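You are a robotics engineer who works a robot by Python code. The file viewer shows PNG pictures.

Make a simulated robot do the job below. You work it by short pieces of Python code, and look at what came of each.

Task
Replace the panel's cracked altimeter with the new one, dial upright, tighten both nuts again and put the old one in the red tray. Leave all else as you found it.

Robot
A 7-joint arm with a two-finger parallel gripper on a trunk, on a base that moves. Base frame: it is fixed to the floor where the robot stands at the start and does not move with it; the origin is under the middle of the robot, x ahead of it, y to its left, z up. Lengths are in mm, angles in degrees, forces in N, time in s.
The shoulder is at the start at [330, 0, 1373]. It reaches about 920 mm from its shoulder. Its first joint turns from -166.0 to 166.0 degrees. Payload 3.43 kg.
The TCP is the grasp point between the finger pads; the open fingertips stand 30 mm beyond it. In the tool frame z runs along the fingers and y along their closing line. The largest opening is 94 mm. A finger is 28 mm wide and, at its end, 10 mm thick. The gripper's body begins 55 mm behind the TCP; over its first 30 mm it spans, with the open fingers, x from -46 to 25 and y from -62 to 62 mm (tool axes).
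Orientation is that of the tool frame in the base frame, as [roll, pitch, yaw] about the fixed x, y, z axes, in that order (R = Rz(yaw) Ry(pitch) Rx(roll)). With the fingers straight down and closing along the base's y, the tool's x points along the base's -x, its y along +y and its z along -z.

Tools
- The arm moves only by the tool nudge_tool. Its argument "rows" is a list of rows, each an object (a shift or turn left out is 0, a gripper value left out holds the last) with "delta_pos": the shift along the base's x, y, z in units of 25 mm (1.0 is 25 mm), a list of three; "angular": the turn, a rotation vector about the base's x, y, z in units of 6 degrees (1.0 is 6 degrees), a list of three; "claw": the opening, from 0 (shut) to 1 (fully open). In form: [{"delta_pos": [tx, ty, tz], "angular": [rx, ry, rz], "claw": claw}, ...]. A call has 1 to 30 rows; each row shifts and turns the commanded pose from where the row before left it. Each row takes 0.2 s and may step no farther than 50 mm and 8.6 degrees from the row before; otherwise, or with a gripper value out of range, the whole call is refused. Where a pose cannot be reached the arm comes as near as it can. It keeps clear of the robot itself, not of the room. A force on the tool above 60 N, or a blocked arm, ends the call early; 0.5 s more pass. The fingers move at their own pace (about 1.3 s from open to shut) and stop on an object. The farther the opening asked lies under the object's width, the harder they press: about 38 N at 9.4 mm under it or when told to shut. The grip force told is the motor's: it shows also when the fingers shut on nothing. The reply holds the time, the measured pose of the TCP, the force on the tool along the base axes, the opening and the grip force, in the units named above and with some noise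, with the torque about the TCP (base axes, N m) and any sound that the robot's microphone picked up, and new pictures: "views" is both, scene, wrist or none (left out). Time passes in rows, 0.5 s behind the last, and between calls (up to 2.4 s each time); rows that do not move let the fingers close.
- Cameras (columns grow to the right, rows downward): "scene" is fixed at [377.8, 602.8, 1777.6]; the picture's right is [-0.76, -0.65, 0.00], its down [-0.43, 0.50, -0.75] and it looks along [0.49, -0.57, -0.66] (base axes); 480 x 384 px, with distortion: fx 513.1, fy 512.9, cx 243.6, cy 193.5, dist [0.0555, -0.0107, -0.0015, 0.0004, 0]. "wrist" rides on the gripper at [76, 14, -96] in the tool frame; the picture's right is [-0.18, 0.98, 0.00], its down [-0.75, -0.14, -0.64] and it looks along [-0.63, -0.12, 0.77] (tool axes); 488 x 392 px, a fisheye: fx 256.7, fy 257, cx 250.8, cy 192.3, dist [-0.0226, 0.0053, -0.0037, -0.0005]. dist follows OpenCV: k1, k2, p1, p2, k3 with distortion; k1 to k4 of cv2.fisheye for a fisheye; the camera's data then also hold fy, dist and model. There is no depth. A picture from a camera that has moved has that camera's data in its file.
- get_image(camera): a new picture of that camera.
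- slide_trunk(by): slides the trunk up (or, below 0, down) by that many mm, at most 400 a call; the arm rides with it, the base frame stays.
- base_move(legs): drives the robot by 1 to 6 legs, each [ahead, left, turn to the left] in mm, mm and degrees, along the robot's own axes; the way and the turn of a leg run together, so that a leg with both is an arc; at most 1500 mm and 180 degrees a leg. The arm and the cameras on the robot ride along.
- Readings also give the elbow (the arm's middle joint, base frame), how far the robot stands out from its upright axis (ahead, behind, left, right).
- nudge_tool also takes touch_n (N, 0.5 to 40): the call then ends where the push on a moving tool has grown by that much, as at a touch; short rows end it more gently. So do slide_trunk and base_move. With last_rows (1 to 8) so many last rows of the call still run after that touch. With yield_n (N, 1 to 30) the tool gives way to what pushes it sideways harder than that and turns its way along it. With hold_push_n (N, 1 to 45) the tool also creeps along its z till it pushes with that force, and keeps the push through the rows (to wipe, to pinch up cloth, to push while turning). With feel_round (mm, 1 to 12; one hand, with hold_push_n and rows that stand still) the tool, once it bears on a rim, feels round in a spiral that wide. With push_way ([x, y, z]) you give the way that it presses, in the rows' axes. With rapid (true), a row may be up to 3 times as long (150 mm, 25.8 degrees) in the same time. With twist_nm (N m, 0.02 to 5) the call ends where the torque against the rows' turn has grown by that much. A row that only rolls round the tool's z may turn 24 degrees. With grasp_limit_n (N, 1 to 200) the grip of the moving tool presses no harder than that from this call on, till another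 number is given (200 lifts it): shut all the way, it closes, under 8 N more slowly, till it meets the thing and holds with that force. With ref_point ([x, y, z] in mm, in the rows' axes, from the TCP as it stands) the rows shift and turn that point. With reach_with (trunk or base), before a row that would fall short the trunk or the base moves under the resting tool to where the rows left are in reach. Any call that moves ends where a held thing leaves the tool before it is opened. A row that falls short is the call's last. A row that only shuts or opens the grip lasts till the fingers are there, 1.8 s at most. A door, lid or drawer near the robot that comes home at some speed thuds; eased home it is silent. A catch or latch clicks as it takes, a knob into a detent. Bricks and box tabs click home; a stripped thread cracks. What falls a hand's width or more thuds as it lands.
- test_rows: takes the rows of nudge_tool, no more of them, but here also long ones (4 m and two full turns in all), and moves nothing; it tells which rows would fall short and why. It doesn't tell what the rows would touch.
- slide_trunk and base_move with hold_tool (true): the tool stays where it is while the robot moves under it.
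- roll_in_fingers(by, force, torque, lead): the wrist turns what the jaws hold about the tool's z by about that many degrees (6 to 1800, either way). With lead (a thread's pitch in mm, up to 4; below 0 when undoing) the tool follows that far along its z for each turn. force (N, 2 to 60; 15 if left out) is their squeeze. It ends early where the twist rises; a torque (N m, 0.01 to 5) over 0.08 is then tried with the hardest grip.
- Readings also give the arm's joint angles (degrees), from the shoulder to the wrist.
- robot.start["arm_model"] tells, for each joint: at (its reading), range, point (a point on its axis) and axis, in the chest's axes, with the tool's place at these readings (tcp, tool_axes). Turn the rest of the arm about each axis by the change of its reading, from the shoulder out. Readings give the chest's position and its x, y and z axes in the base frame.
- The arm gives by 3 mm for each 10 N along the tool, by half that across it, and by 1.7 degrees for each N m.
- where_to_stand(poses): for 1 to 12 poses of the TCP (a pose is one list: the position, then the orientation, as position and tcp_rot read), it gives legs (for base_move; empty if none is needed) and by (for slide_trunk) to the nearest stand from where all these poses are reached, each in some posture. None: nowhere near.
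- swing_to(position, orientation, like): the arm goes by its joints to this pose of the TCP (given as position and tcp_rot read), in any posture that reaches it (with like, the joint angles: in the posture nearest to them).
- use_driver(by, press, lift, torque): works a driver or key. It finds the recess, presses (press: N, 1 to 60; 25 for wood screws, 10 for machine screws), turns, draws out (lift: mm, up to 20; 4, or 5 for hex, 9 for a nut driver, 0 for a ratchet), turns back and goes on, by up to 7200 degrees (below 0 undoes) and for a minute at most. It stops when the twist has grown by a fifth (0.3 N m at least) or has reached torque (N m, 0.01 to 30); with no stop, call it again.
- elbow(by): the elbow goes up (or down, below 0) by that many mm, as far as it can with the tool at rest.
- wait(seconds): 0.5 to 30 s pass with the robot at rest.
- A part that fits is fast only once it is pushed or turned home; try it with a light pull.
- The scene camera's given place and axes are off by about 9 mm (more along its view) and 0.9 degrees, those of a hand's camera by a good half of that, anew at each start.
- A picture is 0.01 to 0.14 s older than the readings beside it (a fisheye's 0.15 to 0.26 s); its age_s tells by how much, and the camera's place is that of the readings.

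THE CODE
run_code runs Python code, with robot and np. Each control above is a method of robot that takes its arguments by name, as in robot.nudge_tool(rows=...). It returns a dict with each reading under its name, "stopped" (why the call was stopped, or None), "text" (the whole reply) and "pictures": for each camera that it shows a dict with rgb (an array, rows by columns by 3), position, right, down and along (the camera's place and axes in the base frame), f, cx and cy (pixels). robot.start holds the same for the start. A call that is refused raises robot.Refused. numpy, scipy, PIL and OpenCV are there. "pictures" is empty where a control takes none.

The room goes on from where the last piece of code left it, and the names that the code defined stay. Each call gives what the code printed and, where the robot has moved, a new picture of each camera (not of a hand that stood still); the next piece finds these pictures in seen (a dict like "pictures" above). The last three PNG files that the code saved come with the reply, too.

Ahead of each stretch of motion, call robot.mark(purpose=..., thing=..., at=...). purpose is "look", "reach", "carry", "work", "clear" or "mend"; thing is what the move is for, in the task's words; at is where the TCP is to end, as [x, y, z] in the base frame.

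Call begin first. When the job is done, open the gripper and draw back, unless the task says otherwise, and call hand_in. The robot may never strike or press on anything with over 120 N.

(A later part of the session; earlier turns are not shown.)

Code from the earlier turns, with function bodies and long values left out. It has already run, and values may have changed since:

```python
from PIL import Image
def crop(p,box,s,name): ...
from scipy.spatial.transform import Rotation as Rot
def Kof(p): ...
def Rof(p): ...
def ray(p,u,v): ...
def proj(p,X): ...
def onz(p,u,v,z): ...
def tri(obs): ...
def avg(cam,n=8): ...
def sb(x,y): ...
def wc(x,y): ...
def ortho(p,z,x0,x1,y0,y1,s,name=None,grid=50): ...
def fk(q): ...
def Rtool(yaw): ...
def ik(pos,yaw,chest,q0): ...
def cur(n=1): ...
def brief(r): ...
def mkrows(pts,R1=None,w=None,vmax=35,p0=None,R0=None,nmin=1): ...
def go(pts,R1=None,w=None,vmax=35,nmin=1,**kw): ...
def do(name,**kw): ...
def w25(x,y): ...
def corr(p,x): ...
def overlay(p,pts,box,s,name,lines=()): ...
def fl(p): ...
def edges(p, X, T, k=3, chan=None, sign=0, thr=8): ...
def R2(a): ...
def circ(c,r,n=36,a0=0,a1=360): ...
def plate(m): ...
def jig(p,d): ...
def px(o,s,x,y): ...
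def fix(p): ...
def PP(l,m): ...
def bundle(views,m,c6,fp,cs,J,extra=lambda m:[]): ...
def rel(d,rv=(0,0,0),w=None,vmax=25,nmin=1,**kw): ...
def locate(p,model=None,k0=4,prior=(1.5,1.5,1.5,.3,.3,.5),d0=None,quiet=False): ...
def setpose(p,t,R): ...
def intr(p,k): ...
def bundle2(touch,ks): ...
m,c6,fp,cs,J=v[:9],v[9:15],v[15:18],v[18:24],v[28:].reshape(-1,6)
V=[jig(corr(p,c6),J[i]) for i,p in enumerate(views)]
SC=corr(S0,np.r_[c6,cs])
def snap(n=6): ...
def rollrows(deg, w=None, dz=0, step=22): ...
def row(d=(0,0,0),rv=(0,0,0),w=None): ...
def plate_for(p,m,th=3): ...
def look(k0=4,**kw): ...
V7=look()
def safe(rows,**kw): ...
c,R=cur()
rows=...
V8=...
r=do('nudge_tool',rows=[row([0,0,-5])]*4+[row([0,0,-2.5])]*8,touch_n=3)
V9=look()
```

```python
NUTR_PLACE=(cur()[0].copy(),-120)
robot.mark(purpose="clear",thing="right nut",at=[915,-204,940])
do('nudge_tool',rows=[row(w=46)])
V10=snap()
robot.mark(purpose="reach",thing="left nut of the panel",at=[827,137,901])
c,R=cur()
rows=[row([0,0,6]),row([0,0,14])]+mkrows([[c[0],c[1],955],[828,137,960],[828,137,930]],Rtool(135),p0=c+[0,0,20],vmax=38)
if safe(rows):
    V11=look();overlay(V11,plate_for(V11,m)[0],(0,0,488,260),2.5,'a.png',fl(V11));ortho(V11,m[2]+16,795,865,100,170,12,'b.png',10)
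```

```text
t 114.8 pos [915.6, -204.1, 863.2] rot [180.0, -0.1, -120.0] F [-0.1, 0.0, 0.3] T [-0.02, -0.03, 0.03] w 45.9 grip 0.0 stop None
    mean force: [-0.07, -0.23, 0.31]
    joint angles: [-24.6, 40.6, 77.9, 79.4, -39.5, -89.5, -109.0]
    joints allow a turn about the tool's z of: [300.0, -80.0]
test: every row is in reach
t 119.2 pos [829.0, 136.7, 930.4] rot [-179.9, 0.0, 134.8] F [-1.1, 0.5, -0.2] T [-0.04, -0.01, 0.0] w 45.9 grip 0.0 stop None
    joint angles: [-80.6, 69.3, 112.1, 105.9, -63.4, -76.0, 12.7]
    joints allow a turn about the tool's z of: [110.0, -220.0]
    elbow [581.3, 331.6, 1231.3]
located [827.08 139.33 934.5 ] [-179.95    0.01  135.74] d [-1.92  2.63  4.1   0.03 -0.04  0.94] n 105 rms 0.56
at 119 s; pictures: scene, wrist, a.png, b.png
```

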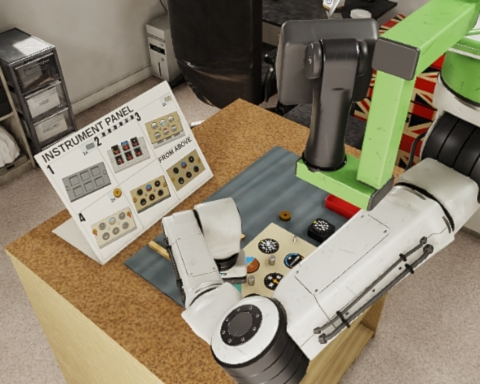

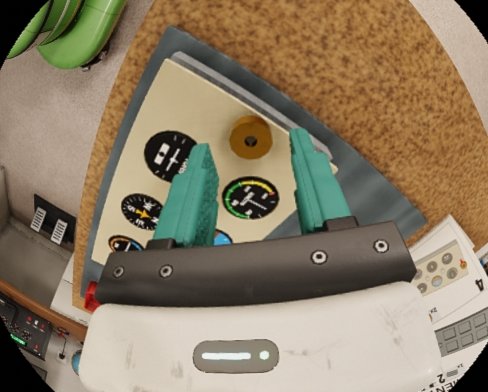

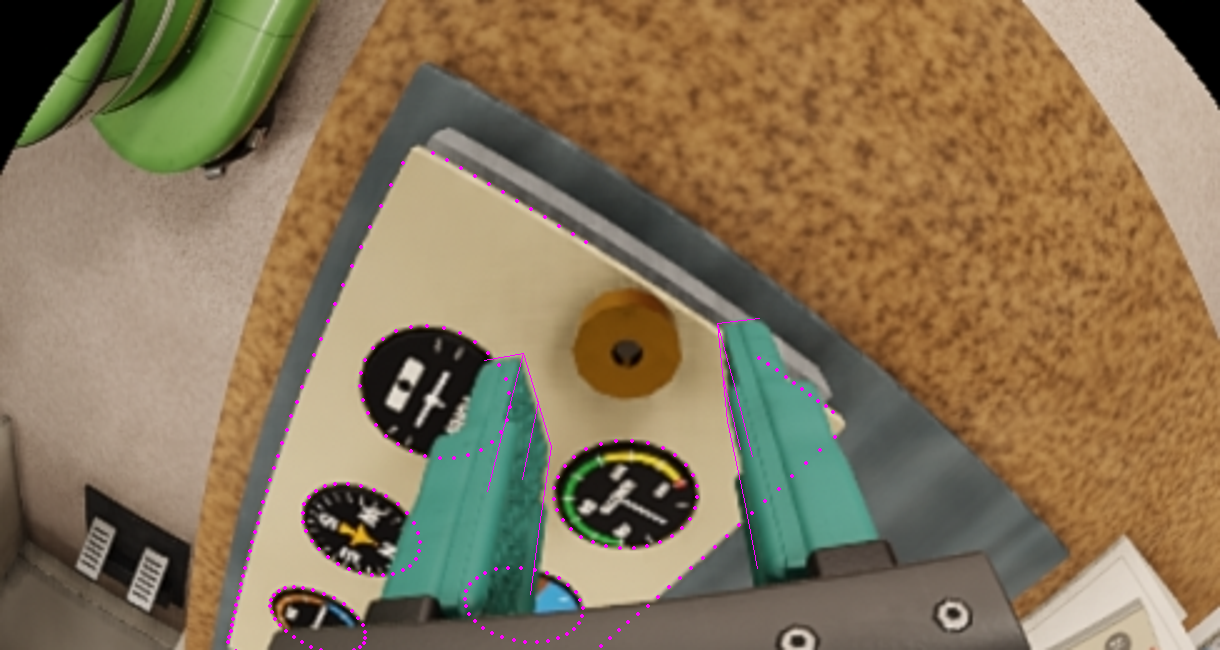

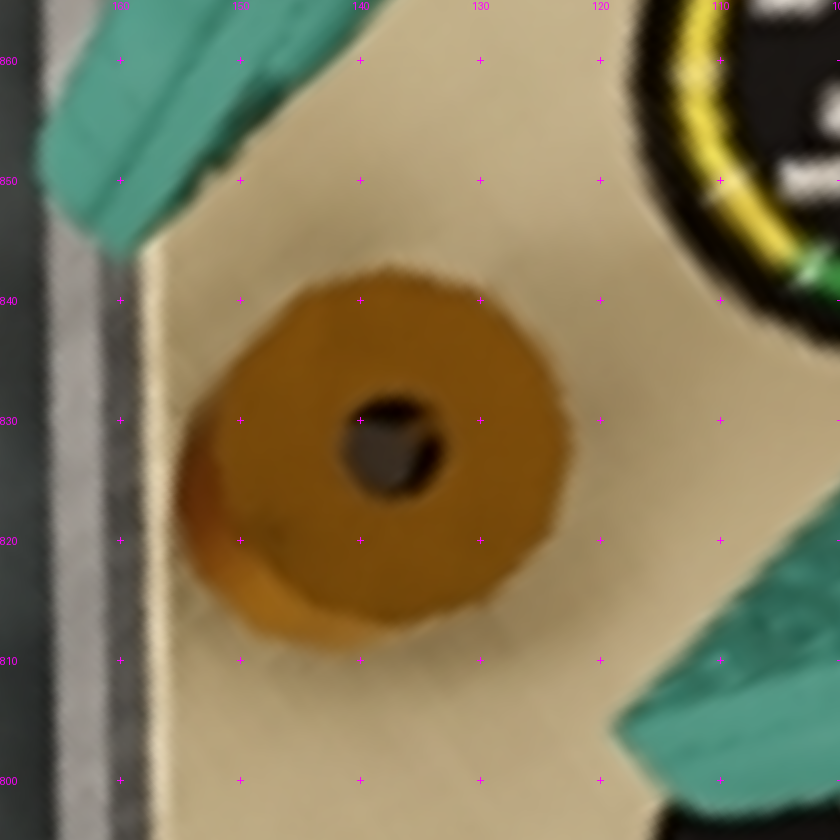

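```python
NL=np.array([827.8,137.4])
c,R=cur()
if safe(mkrows([c+[0.7,-1.5,-30.5]],Rtool(75),w=44)):
    V12=look(d0=[-1.9,2.6,4,0,0,.9]);overlay(V12,plate_for(V12,m)[0],(0,0,488,260),2.5,'a.png',fl(V12));ortho(V12,m[2]+16,795,865,100,170,12,'b.png',10)
```

```text
test: every row is in reach
t 121.9 pos [829.0, 135.4, 898.2] rot [179.9, 0.3, 74.9] F [0.0, -0.7, 0.6] T [0.01, -0.02, -0.02] w 43.1 grip 0.0 stop None
    joint angles: [-74.6, 74.9, 121.2, 101.8, -66.9, -64.0, 68.5]
    joints allow a turn about the tool's z of: [80.0, -360.0]
    elbow [615.4, 335.9, 1260.9]
located [827.63 136.98 898.25] [-179.87    0.05   75.32] d [-1.37  1.58  0.05  0.3   0.16  0.42] n 52 rms 0.42
at 122 s; pictures: scene, wrist, a.png, b.png
```

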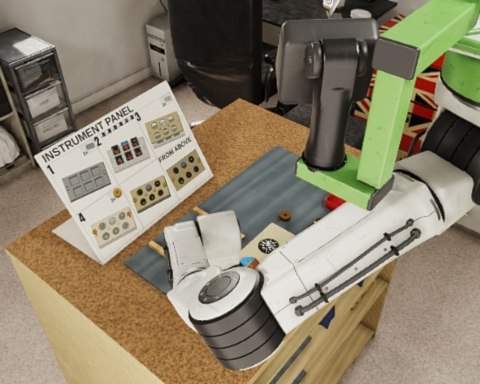

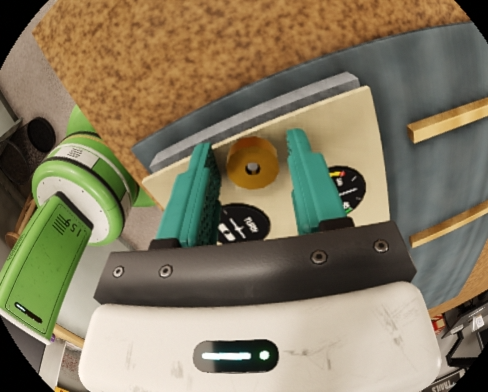

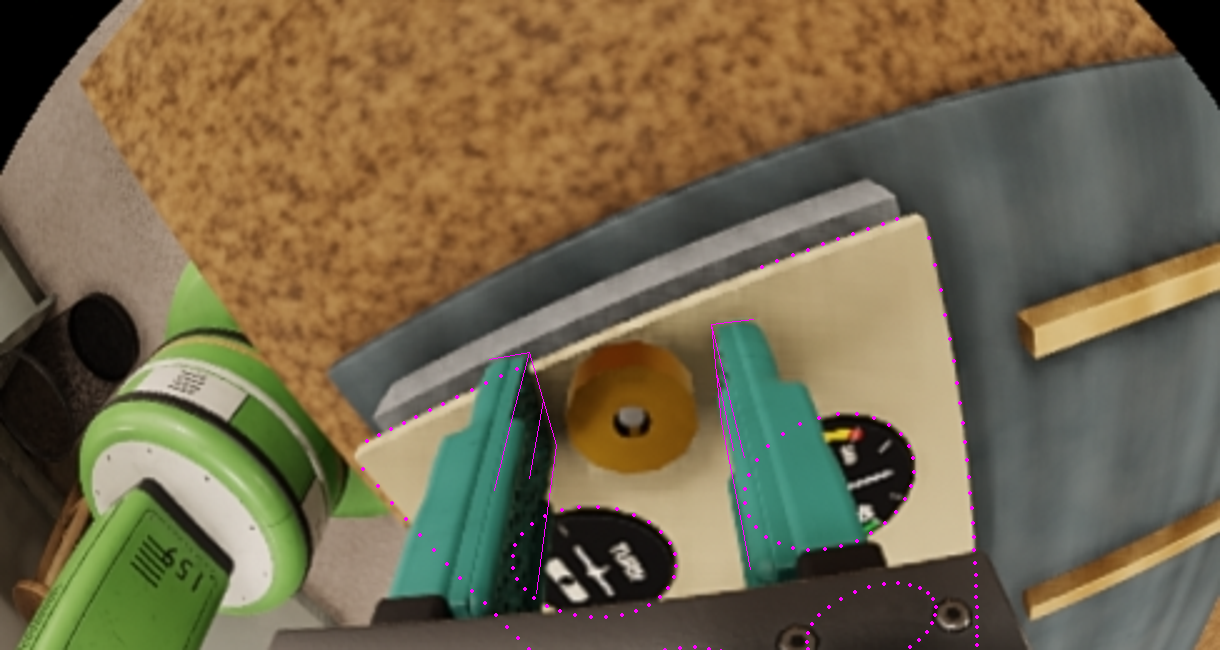

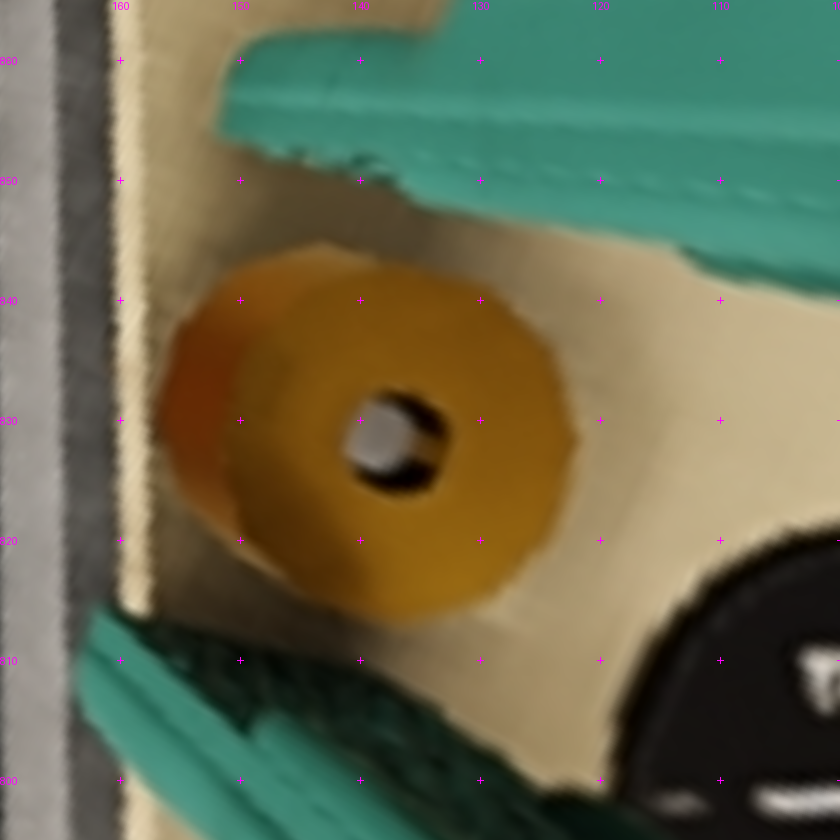

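```python
robot.mark(purpose="work",thing="undo the left nut",at=[829,135.5,909])
do('nudge_tool',rows=[row([0.4,0.2,2])])
r=do('roll_in_fingers',by=-1800,force=25,torque=1.0,lead=-1.25);print(r['elbow'])
V13=look();overlay(V13,plate_for(V13,m)[0],(0,0,488,260),2.5,'a.png',fl(V13))
```

```text
t 122.3 pos [829.6, 134.9, 900.5] rot [179.9, 0.2, 75.0] F [-0.4, -0.4, -0.1] T [0.02, -0.02, -0.02] w 43.1 grip 0.0 stop None
    joint angles: [-74.7, 75.1, 121.0, 102.0, -67.0, -64.2, 68.4]
    joints allow a turn about the tool's z of: [80.0, -360.0]
t 185.6 pos [829.1, 135.6, 905.3] rot [-179.0, 0.0, 22.4] F [0.2, 0.8, -0.1] T [0.01, -0.02, 0.0] w 44.5 grip 0.0 stop None
    mean force: [-0.16, -0.03, 0.23]
    joint angles: [-23.6, 1.0, -7.5, 114.2, 1.3, -115.0, -170.5]
    fingers rolled: -1570.0
    strokes: 9
[528.8, 23.9, 1008.5]
located [828.26 137.25 904.6 ] [-178.96   -0.04   22.25] d [-0.84  1.65 -0.7   0.06 -0.02 -0.15] n 163 rms 0.46
at 186 s; pictures: scene, wrist, a.png
```

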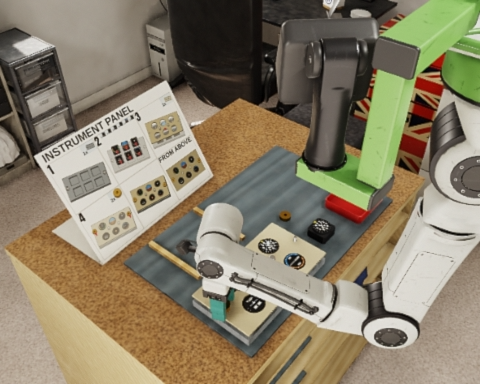

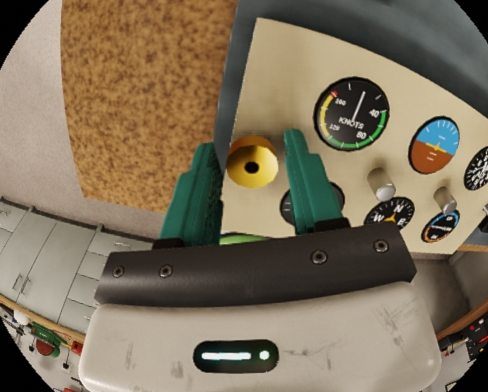

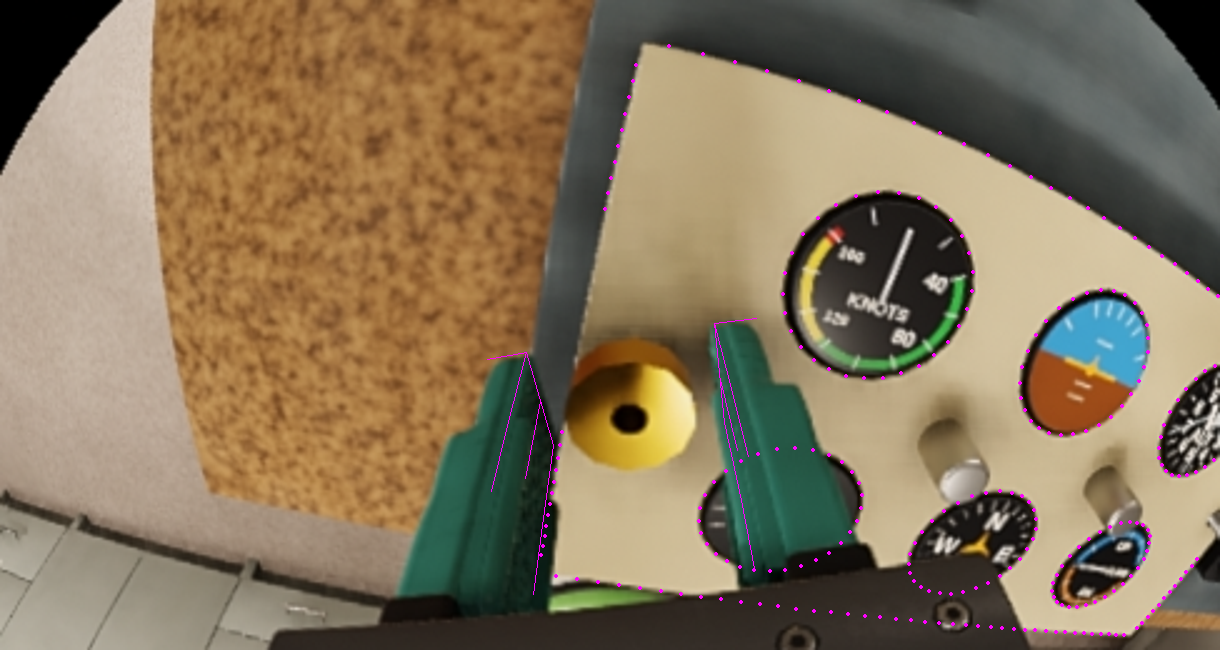

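```python
c,R=cur()
lev=(Rtool(22.4)*R.inv()).as_rotvec(degrees=True)
rows=[row(rv=lev+[0,0,-8])]+[row(rv=[0,0,-23]) for i in range(14)]
try:
    r=safe(rows)
except robot.Refused as e: print(e)
V14=look();overlay(V14,plate_for(V14,m)[0],(0,0,488,260),2.5,'a.png',fl(V14));ortho(V14,m[2]+21.4,795,865,100,170,12,'b.png',10);
```

```text
test: every row is in reach
t 189.1 pos [830.3, 136.5, 906.5] rot [179.8, 0.0, 52.0] F [0.7, -0.3, 0.1] T [-0.03, 0.0, -0.01] w 44.5 grip 0.1 stop None
    joint angles: [-25.8, 1.1, -6.1, 113.9, 0.0, -115.0, 160.1]
    joints allow a turn about the tool's z of: [10.0, -330.0]
    elbow [528.8, 23.9, 1008.5]
located [830.57 132.79 903.16] [-179.98   -0.51   52.44] d [ 0.27 -3.71 -3.34  0.54 -0.14  0.44] n 30 rms 1.01
at 189 s; pictures: scene, wrist, a.png, b.png
```

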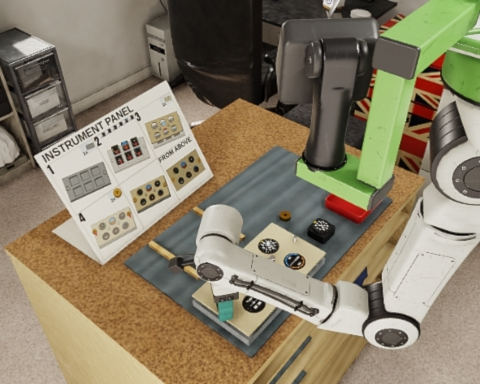

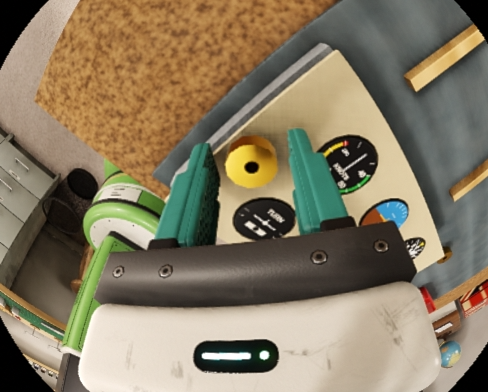

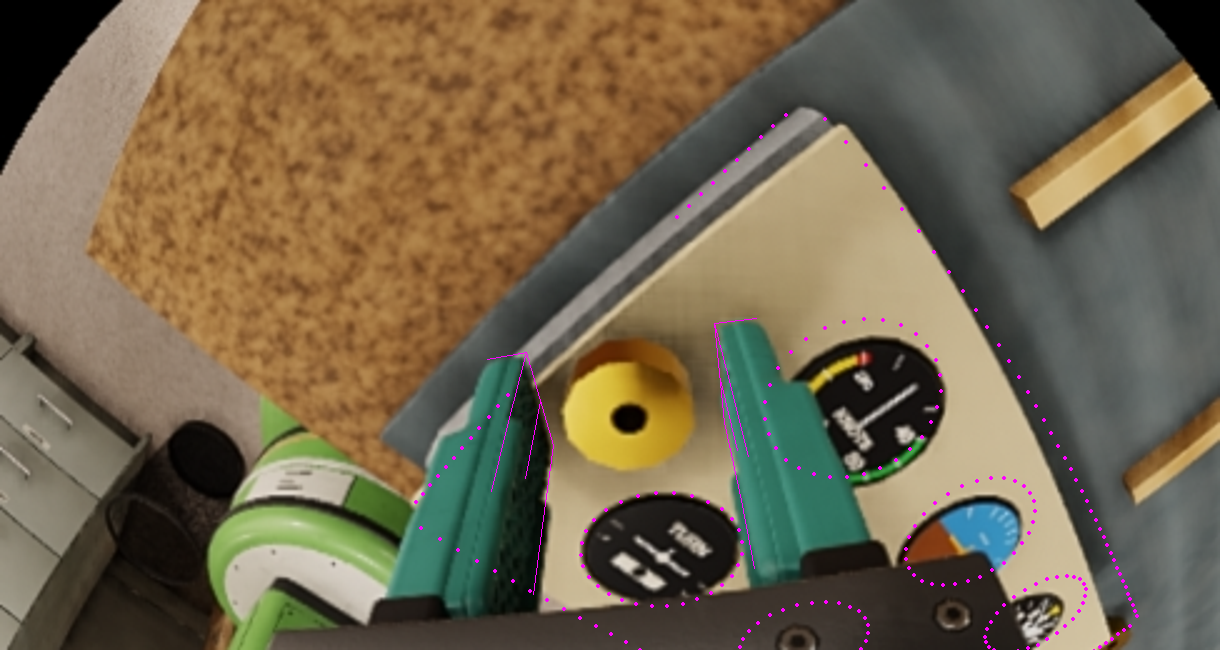

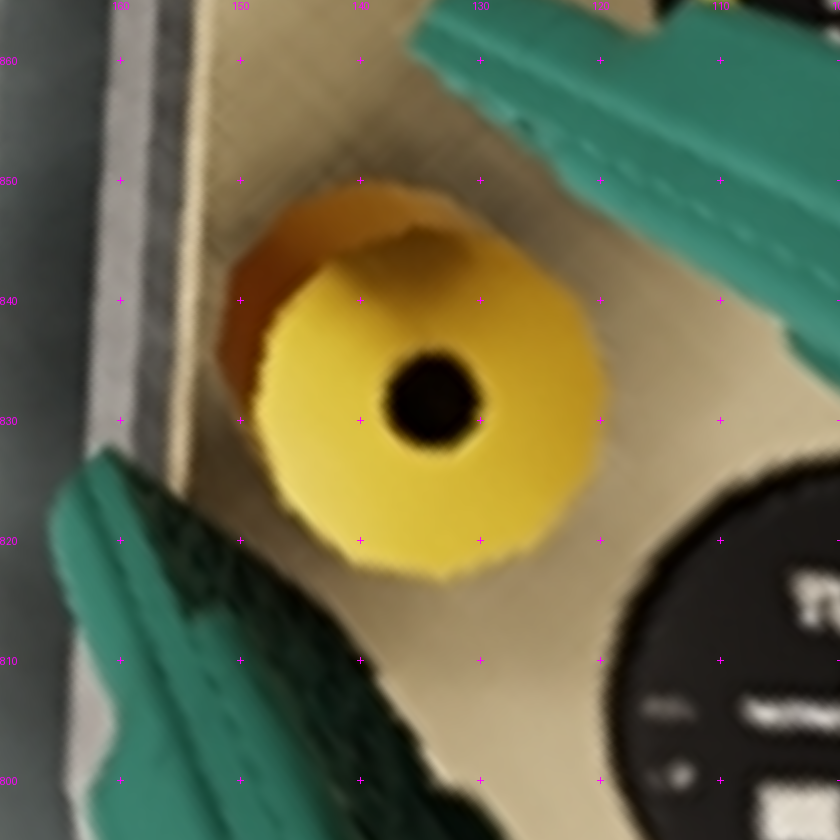

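```python
S1=corr(avg('scene',4),np.r_[c6,cs]);overlay(S1,plate(m)[0],(170,190,390,360),5,'b.png')
V14=look();overlay(V14,plate_for(V14,m)[0],(0,0,488,260),2.5,'a.png',fl(V14))
p=snap();print(p['cam_R'].as_euler('xyz',degrees=True),p['cam_tcp'],p['age_s'])
for a in(-6,-4,-2,2,4,6): locate(p,plate_for(p,m),d0=[-1,1.5,0,0,0,a],prior=(1.5,1.5,1.5,.3,.3,5))
```

```text
located [830.57 132.79 903.14] [-179.99   -0.5    52.44] d [ 0.27 -3.71 -3.36  0.53 -0.14  0.44] n 30 rms 1.02
[179.97   0.09  51.85] [827.71 138.67 906.69] 0.237
located [830.07 136.39 903.36] [-179.91   -0.13   47.02] d [-0.23 -0.11 -3.14  0.29  0.14 -4.98] n 12 rms 1.28
located [829.88 134.51 902.34] [179.7    0.13  50.66] d [-0.42 -1.99 -4.16 -0.16  0.01 -1.34] n 15 rms 1.29
located [830.02 132.51 902.06] [-179.99   -0.22   52.39] d [-0.28 -3.99 -4.44  0.3   0.04  0.39] n 32 rms 1.37
located [828.33 137.36 905.36] [179.94  -0.13  56.55] d [-1.97  0.86 -1.14  0.19  0.04  4.55] n 89 rms 0.37
located [828.33 137.36 905.36] [179.95  -0.12  56.55] d [-1.97  0.86 -1.14  0.19  0.05  4.55] n 89 rms 0.37
located [828.33 137.36 905.38] [179.95  -0.13  56.55] d [-1.97  0.86 -1.12  0.19  0.04  4.55] n 89 rms 0.37
at 189 s; pictures: b.png, a.png
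```

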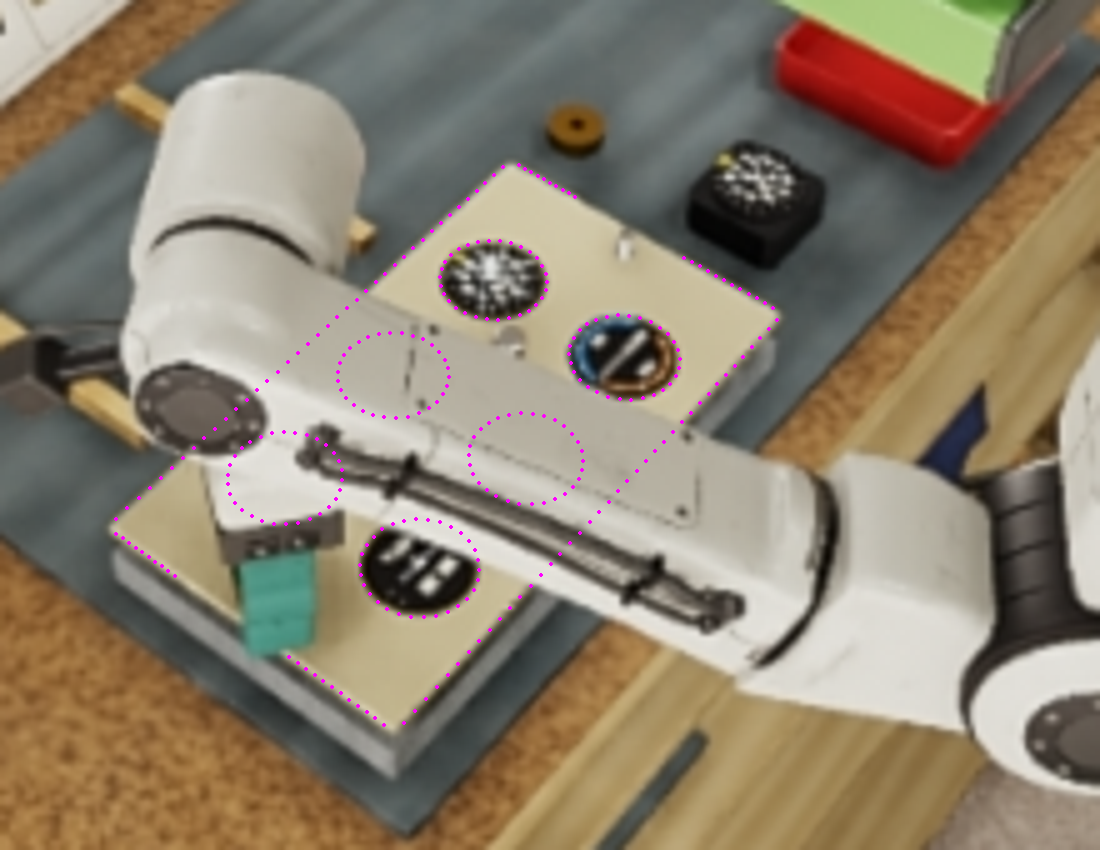

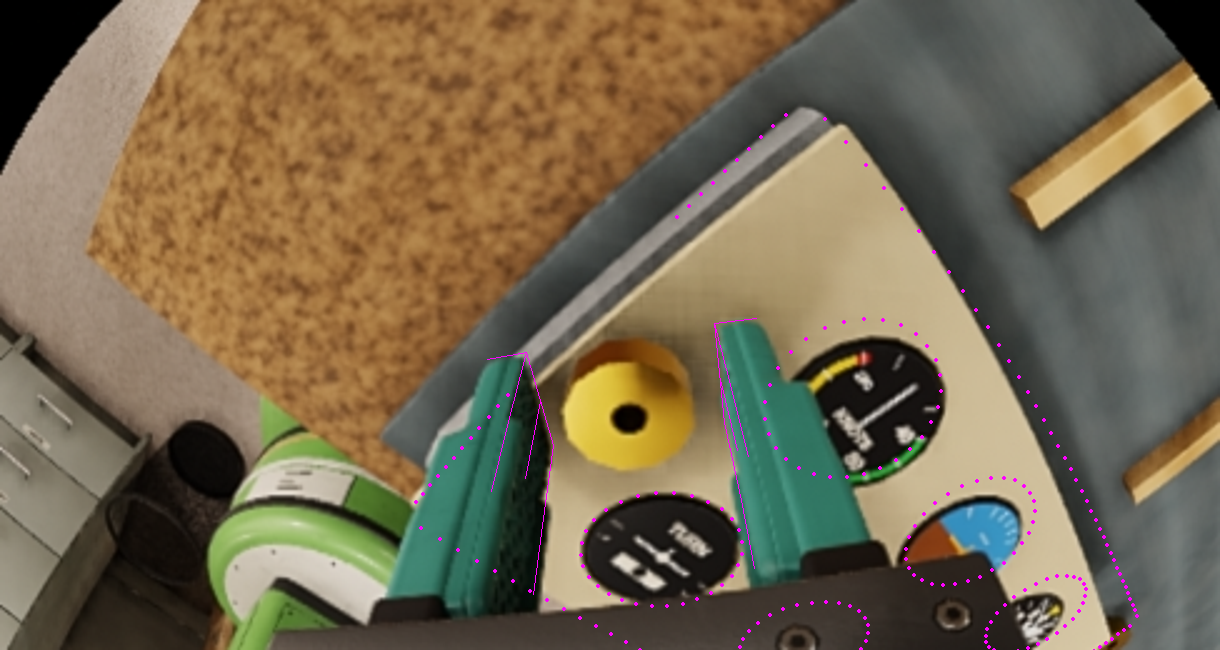

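```python
rows=[row(w=23)]+[row(rv=[0,0,20]) for i in range(12)]
print(robot.test_rows(rows=rows+[row([0,0,5])]*6)['text'])
r=do('roll_in_fingers',by=-240,force=20,lead=-1.25);print(r['elbow'])
V15=look();overlay(V15,plate_for(V15,m)[0],(0,0,488,260),2.5,'a.png',fl(V15))
```

```text
every row is in reach
t 198.7 pos [830.0, 134.8, 910.3] rot [-179.4, 0.3, -67.5] F [0.4, 0.5, 0.4] T [-0.01, 0.01, -0.01] w 28.4 grip 18.3 stop it has come off its thread and is still held
    joint angles: [-29.6, 0.9, -2.0, 114.9, 0.2, -115.1, -80.7]
    fingers rolled: -240.0
    strokes: 2
    stopped: it has come off its thread and is still held
[531.2, 23.6, 1005.7]
located [828.34 136.84 908.91] [-179.35    0.38  -67.56] d [-1.66  2.04 -1.39  0.09 -0.01 -0.06] n 114 rms 0.61
at 199 s; pictures: scene, wrist, a.png
```

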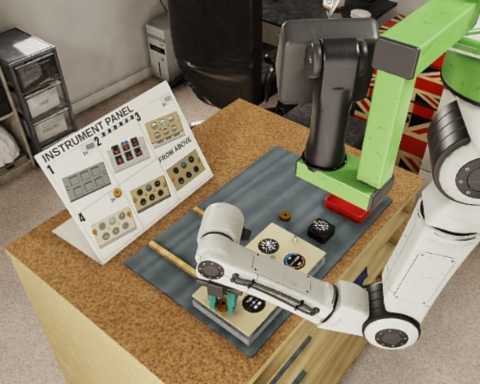

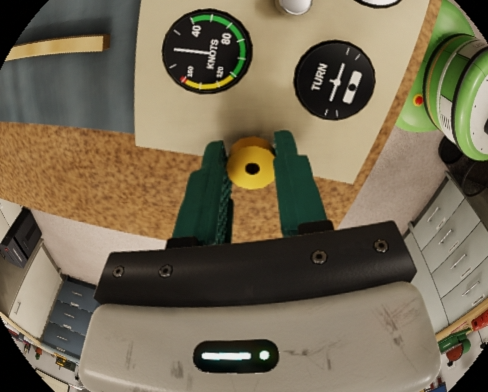

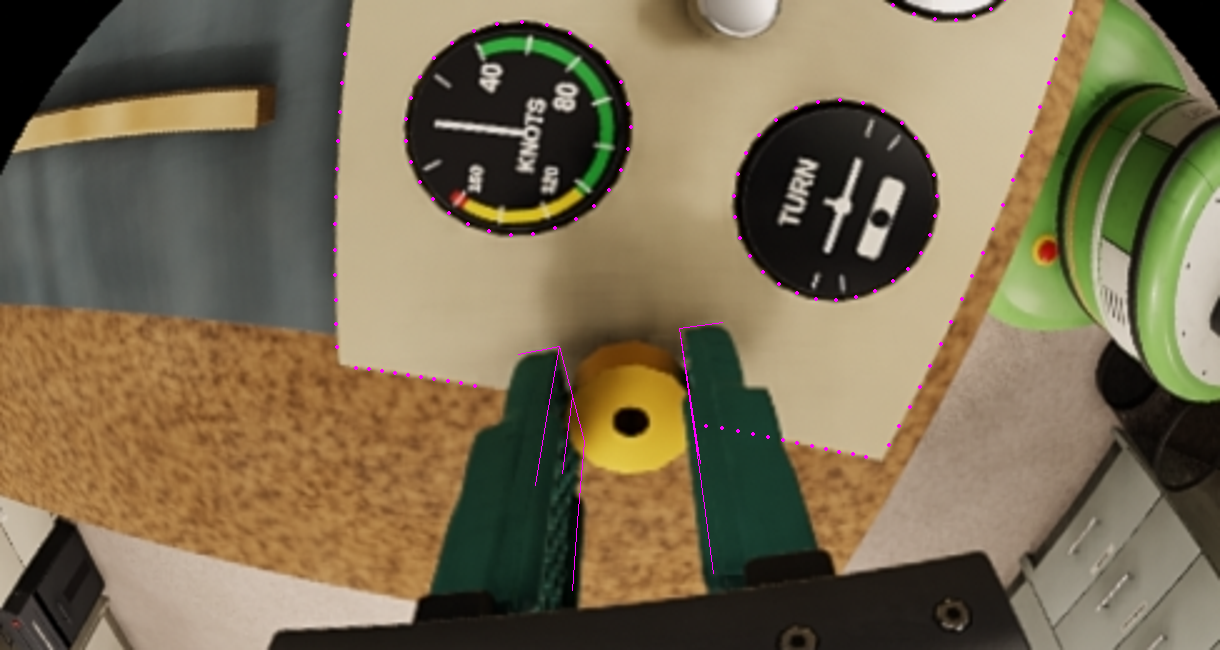

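```python
robot.mark(purpose="carry",thing="left nut, to the bench top",at=[860,222,861])
c,R=cur()
rows=[row([0,0,4]),row([0,0,8]),row([0,0,10])]+mkrows([c+[0,0,32],[860,222,938],[860,222,878]],Rtool(-150),p0=c+[0,0,22])
r=safe(rows)
```

```text
test: would fall short: row 1, 2, 3 (row 1: joint 6 at its end (1 is at the shoulder); short by 6.0 mm and 0.0 degrees; another posture of the arm reaches the last pose; with reach_with the robot looks for a place from which the rows are in reach)
at 199 s; pictures: scene, wrist
```

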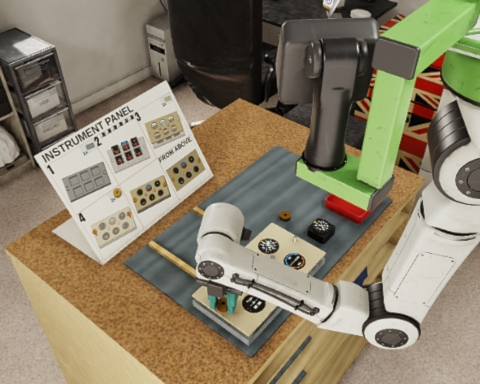

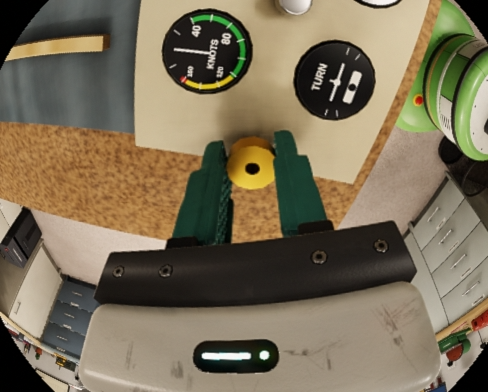

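```python
r=do('slide_trunk',by=25)
c,R=cur()
rows=mkrows([[860,222,c[2]+4],[860,222,878]],Rtool(-150))
r=safe(rows)
```

```text
t 199.7 pos [829.3, 134.7, 933.7] rot [-179.4, 0.3, -67.5] F [0.2, -0.7, -0.5] T [0.02, -0.03, 0.0] w 28.2 grip 36.8 stop None
    joint angles: [-29.6, 0.9, -1.9, 114.9, 0.2, -115.2, -80.7]
test: every row is in reach
t 202.8 pos [859.6, 223.1, 879.6] rot [-179.8, -0.3, -149.9] F [0.1, 0.1, -0.9] T [0.04, -0.01, 0.01] w 28.2 grip 36.8 stop None
    joint angles: [-38.3, 9.6, -1.4, 94.4, 0.1, -104.5, 9.6]
    joints allow a turn about the tool's z of: [170.0, -180.0]
    elbow [568.8, 63.8, 1040.8]
at 203 s; pictures: scene, wrist
```

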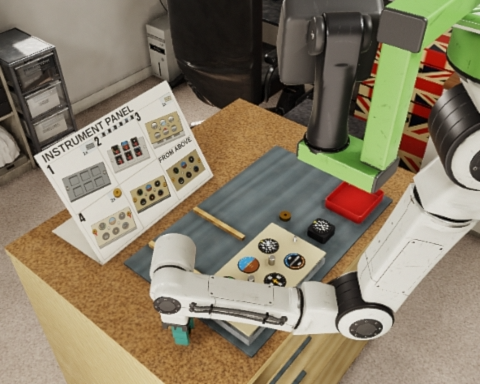

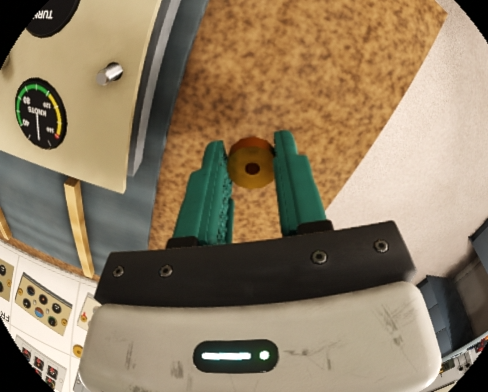

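```python
r=do('nudge_tool',rows=[row([0,0,-5])]*2+[row([0,0,-2.5])]*8,touch_n=3)
NUTL_PLACE=(cur()[0].copy(),-150)
ortho(V[3],m[2]+20,805,855,-60,70,9,'a.png',10);ortho(V13,m[2]+20,805,855,-60,70,9,'b.png',10);
a=ortho(SC,843,920,1160,-110,130,2.5,'c.png',20);A=Image.open('c.png').copy();ortho(V12,843,920,1160,-110,130,2.5,'c.png',20);B=Image.open('c.png').copy()
def side(ims,name):
    I=Image.new('RGB',(sum(i.width for i in ims),max(i.height for i in ims)));x=0
    for i in ims:I.paste(i,(x,0));x+=i.width
    I.save(name)
side([A,B],'c.png')
```

```text
t 205.4 pos [860.7, 222.7, 853.4] rot [-179.8, -0.4, -149.7] F [-1.0, -0.2, 2.2] T [0.03, 0.0, -0.03] w 28.2 grip 36.5 stop stopped in row 10: the force on the tool changed by as much as was asked; the commanded pose now lies on the row's line, as far along as the tool got
    joint angles: [-38.0, 9.2, -1.6, 90.3, 0.2, -99.9, 9.6]
    joints allow a turn about the tool's z of: [160.0, -180.0]
    stopped in row 10: the force on the tool changed by as much as was asked; the commanded pose now lies on the row's line, as far along as the tool got
at 205 s; pictures: scene, wrist, a.png, b.png, c.png
```

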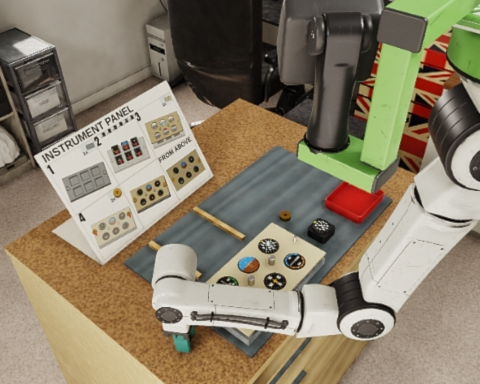

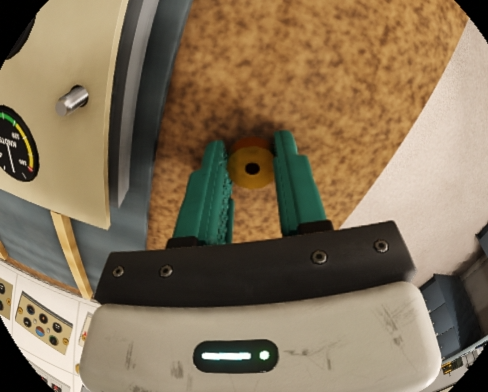

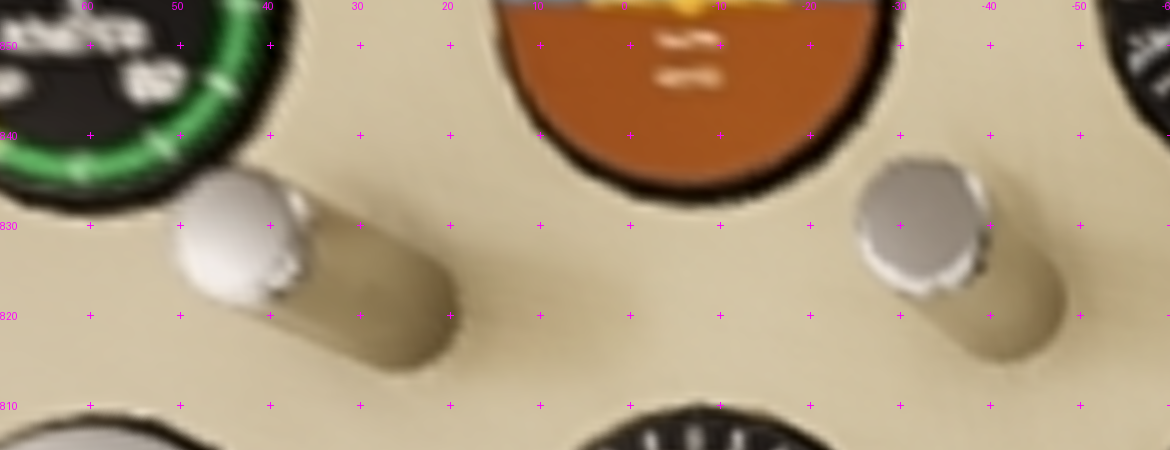

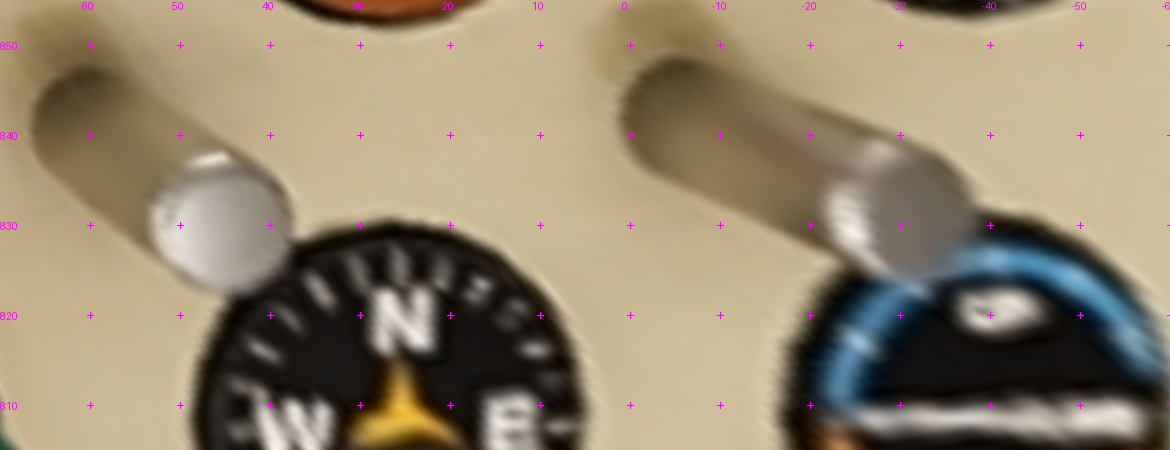

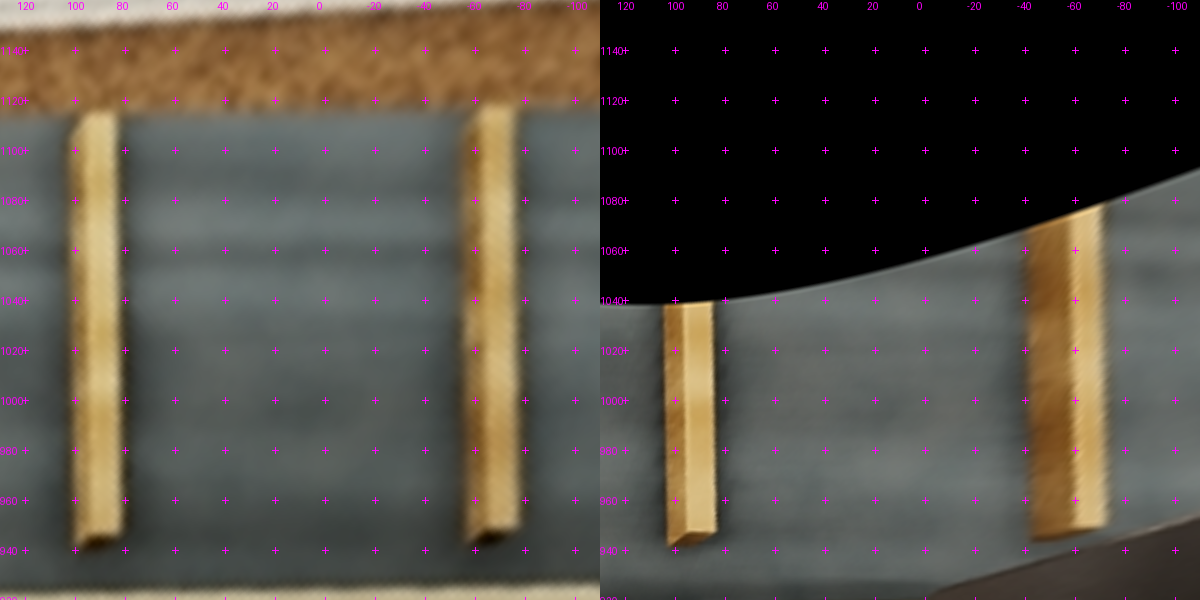

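```python
robot.mark(purpose="clear",thing="left nut",at=[860,222,945])
do('nudge_tool',rows=[row(w=46)])
V16=snap()
robot.mark(purpose="reach",thing="panel's face plate, by its two posts",at=[830,5,900])
c,R=cur()
rows=[row([0,0,6]),row([0,0,14])]+mkrows([[c[0],c[1],945],[830,5,945],[830,5,928]],Rtool(180.9),p0=c+[0,0,20],w=94,vmax=36)+[row()]
if safe(rows):
    V17=look();overlay(V17,plate_for(V17,m)[0],(0,0,488,260),2.5,'a.png',fl(V17))
```

```text
t 206.4 pos [860.2, 222.3, 851.5] rot [-179.8, -0.4, -149.7] F [0.2, -0.4, -0.1] T [0.0, 0.01, 0.0] w 46.3 grip 0.0 stop None
    mean force: [0.32, 0.1, 0.32]
    joint angles: [-38.0, 9.0, -1.6, 90.4, 0.2, -99.9, 9.5]
    joints allow a turn about the tool's z of: [160.0, -180.0]
test: every row is in reach
t 212.3 pos [830.8, 5.2, 929.4] rot [179.9, 0.2, -179.2] F [0.0, -0.7, 0.6] T [0.02, 0.0, 0.01] w 93.9 grip 0.0 stop None
    joint angles: [-71.5, 50.1, 105.6, 109.1, -47.4, -90.9, -43.6]
    joints allow a turn about the tool's z of: [250.0, -170.0]
    elbow [612.6, 256.2, 1155.9]
located [830.36   6.29 929.63] [ 179.78    0.18 -179.37] d [-0.44  1.09  0.23  0.12  0.02 -0.17] n 244 rms 0.42
at 212 s; pictures: scene, wrist, a.png
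```

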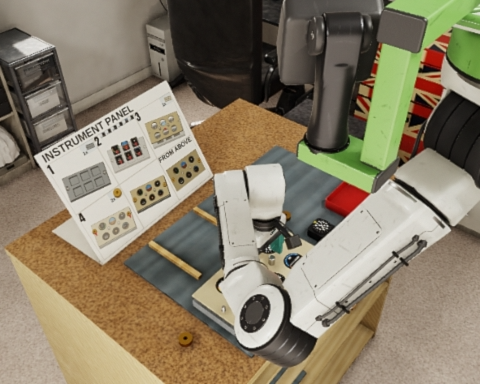

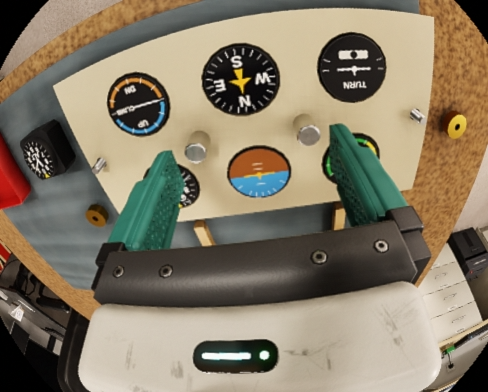

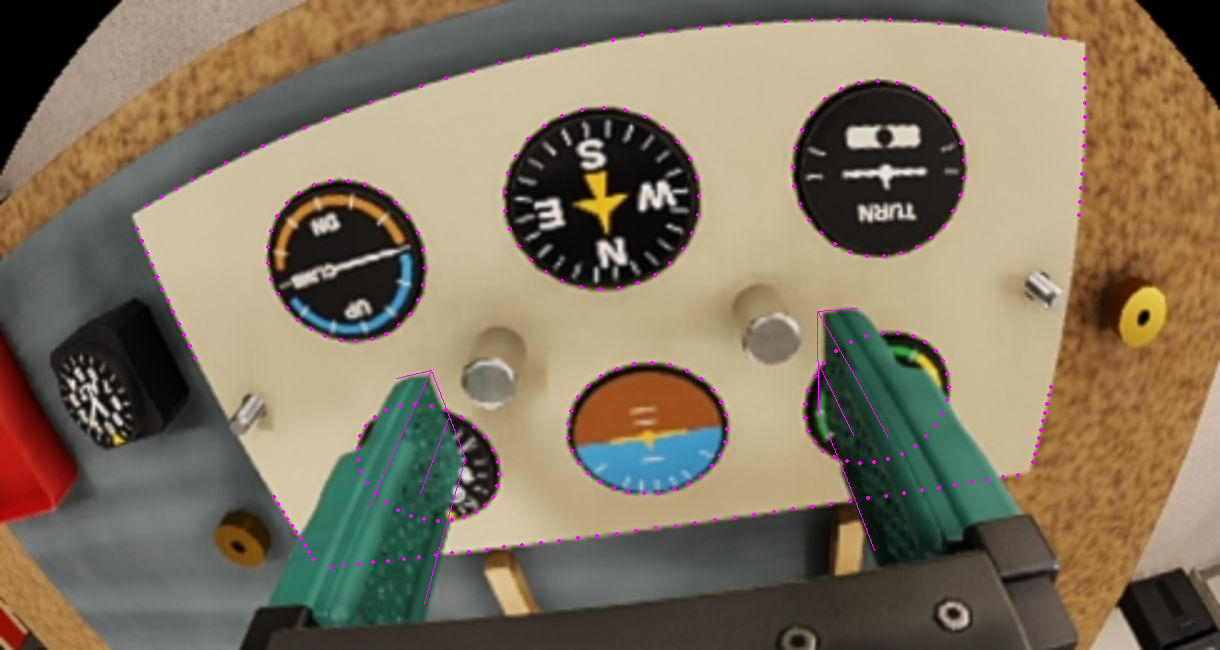

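```python
r=do('nudge_tool',rows=[row([-0.1,0,-5])]*3+[row([0,0,-4.7])]*3+[row()],touch_n=4)
V18=look();overlay(V18,plate_for(V18,m)[0],(0,0,488,260),2.5,'a.png',fl(V18))
ortho(V17,m[2],810,850,115,160,12,'b.png',5);A=Image.open('b.png').copy();ortho(V17,m[2],812,852,-148,-103,12,'b.png',5);side([A,Image.open('b.png').copy()],'b.png')
```

```text
t 214.1 pos [829.4, 4.5, 900.1] rot [179.9, 0.2, -179.2] F [0.0, 0.6, 0.0] T [0.02, 0.01, 0.01] w 93.9 grip 0.1 stop None
    joint angles: [-72.0, 48.5, 107.8, 105.5, -45.2, -87.5, -42.0]
    joints allow a turn about the tool's z of: [250.0, -170.0]
located [829.26   5.4  899.48] [ 179.78    0.09 -179.26] d [-0.14  0.9  -0.62  0.12  0.11 -0.06] n 206 rms 0.47
at 214 s; pictures: scene, wrist, a.png, b.png
```

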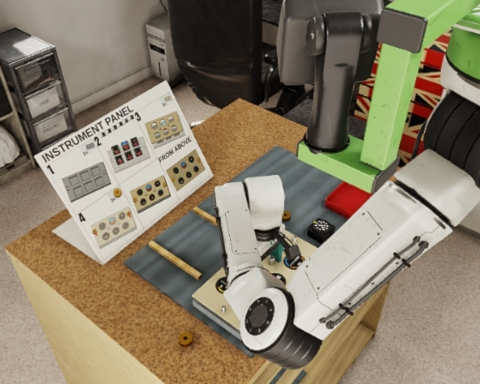

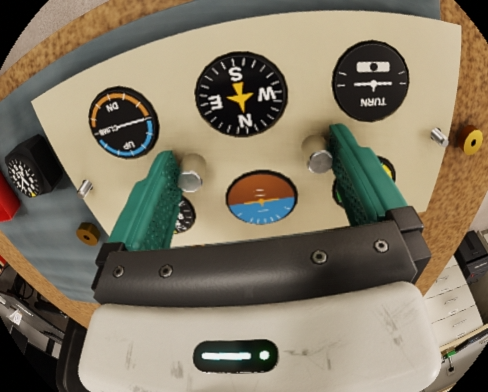

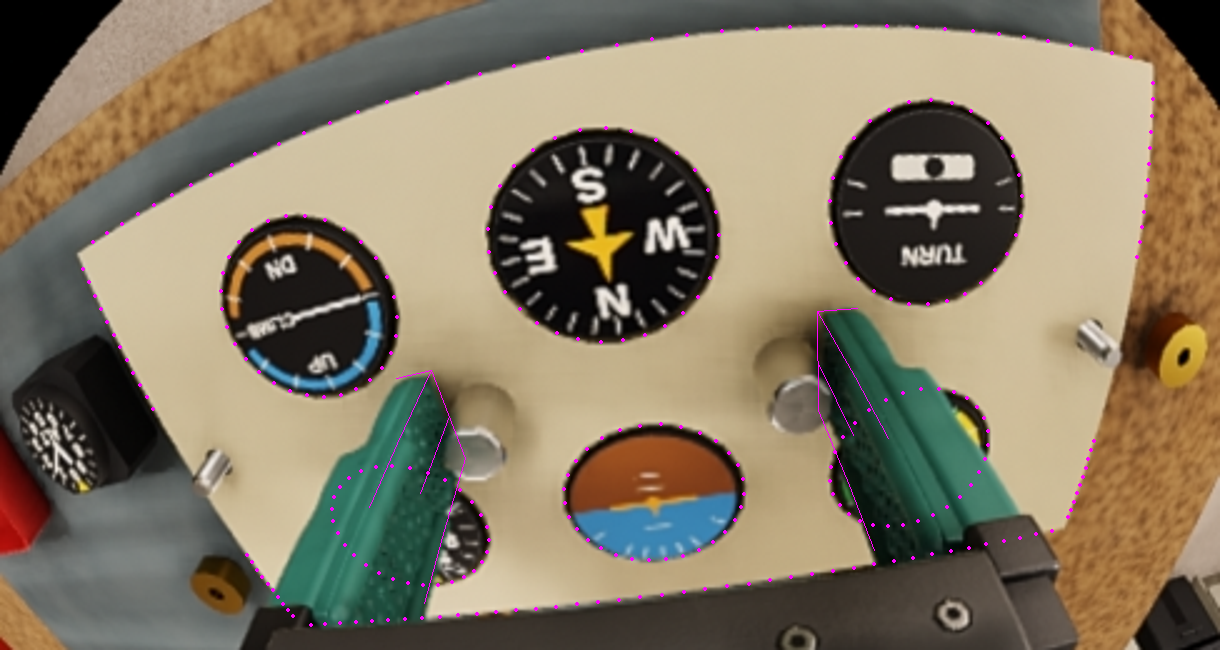

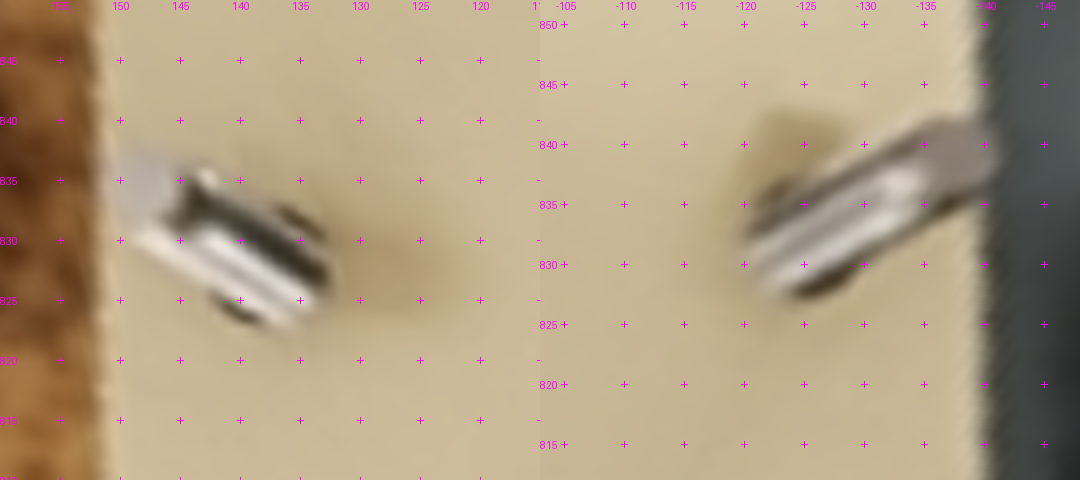

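```python
r=do('nudge_tool',rows=[row(w=0)]);V19=look()
robot.mark(purpose="carry",thing="face plate, to the two wooden rails",at=[1031,10,878])
r=do('nudge_tool',rows=[row([0,0,3])]*2+[row([0,0,5])]*4+[row()],touch_n=15)
V20=snap();crop(V20,(0,0,488,260),2.5,'a.png')
```

```text
t 215.4 pos [829.7, 4.8, 899.8] rot [179.9, 0.1, -179.2] F [0.3, -0.1, -0.4] T [-0.02, 0.0, 0.01] w 91.0 grip 37.5 stop None
    mean force: [-0.13, -0.08, 0.12]
    joint angles: [-72.0, 48.5, 107.8, 105.4, -45.2, -87.5, -41.9]
    joints allow a turn about the tool's z of: [250.0, -170.0]
located [829.67   5.84 898.58] [ 179.74    0.07 -179.25] d [-0.03  1.04 -1.22  0.16  0.03 -0.05] n 207 rms 0.49
t 217.2 pos [830.1, 4.1, 926.0] rot [179.9, 0.1, -179.2] F [0.2, -0.1, -1.4] T [0.04, -0.02, -0.01] w 91.0 grip 37.4 stop None
    joint angles: [-71.8, 49.7, 105.8, 108.8, -47.0, -90.8, -43.2]
    joints allow a turn about the tool's z of: [250.0, -170.0]
at 217 s; pictures: scene, wrist, a.png
```

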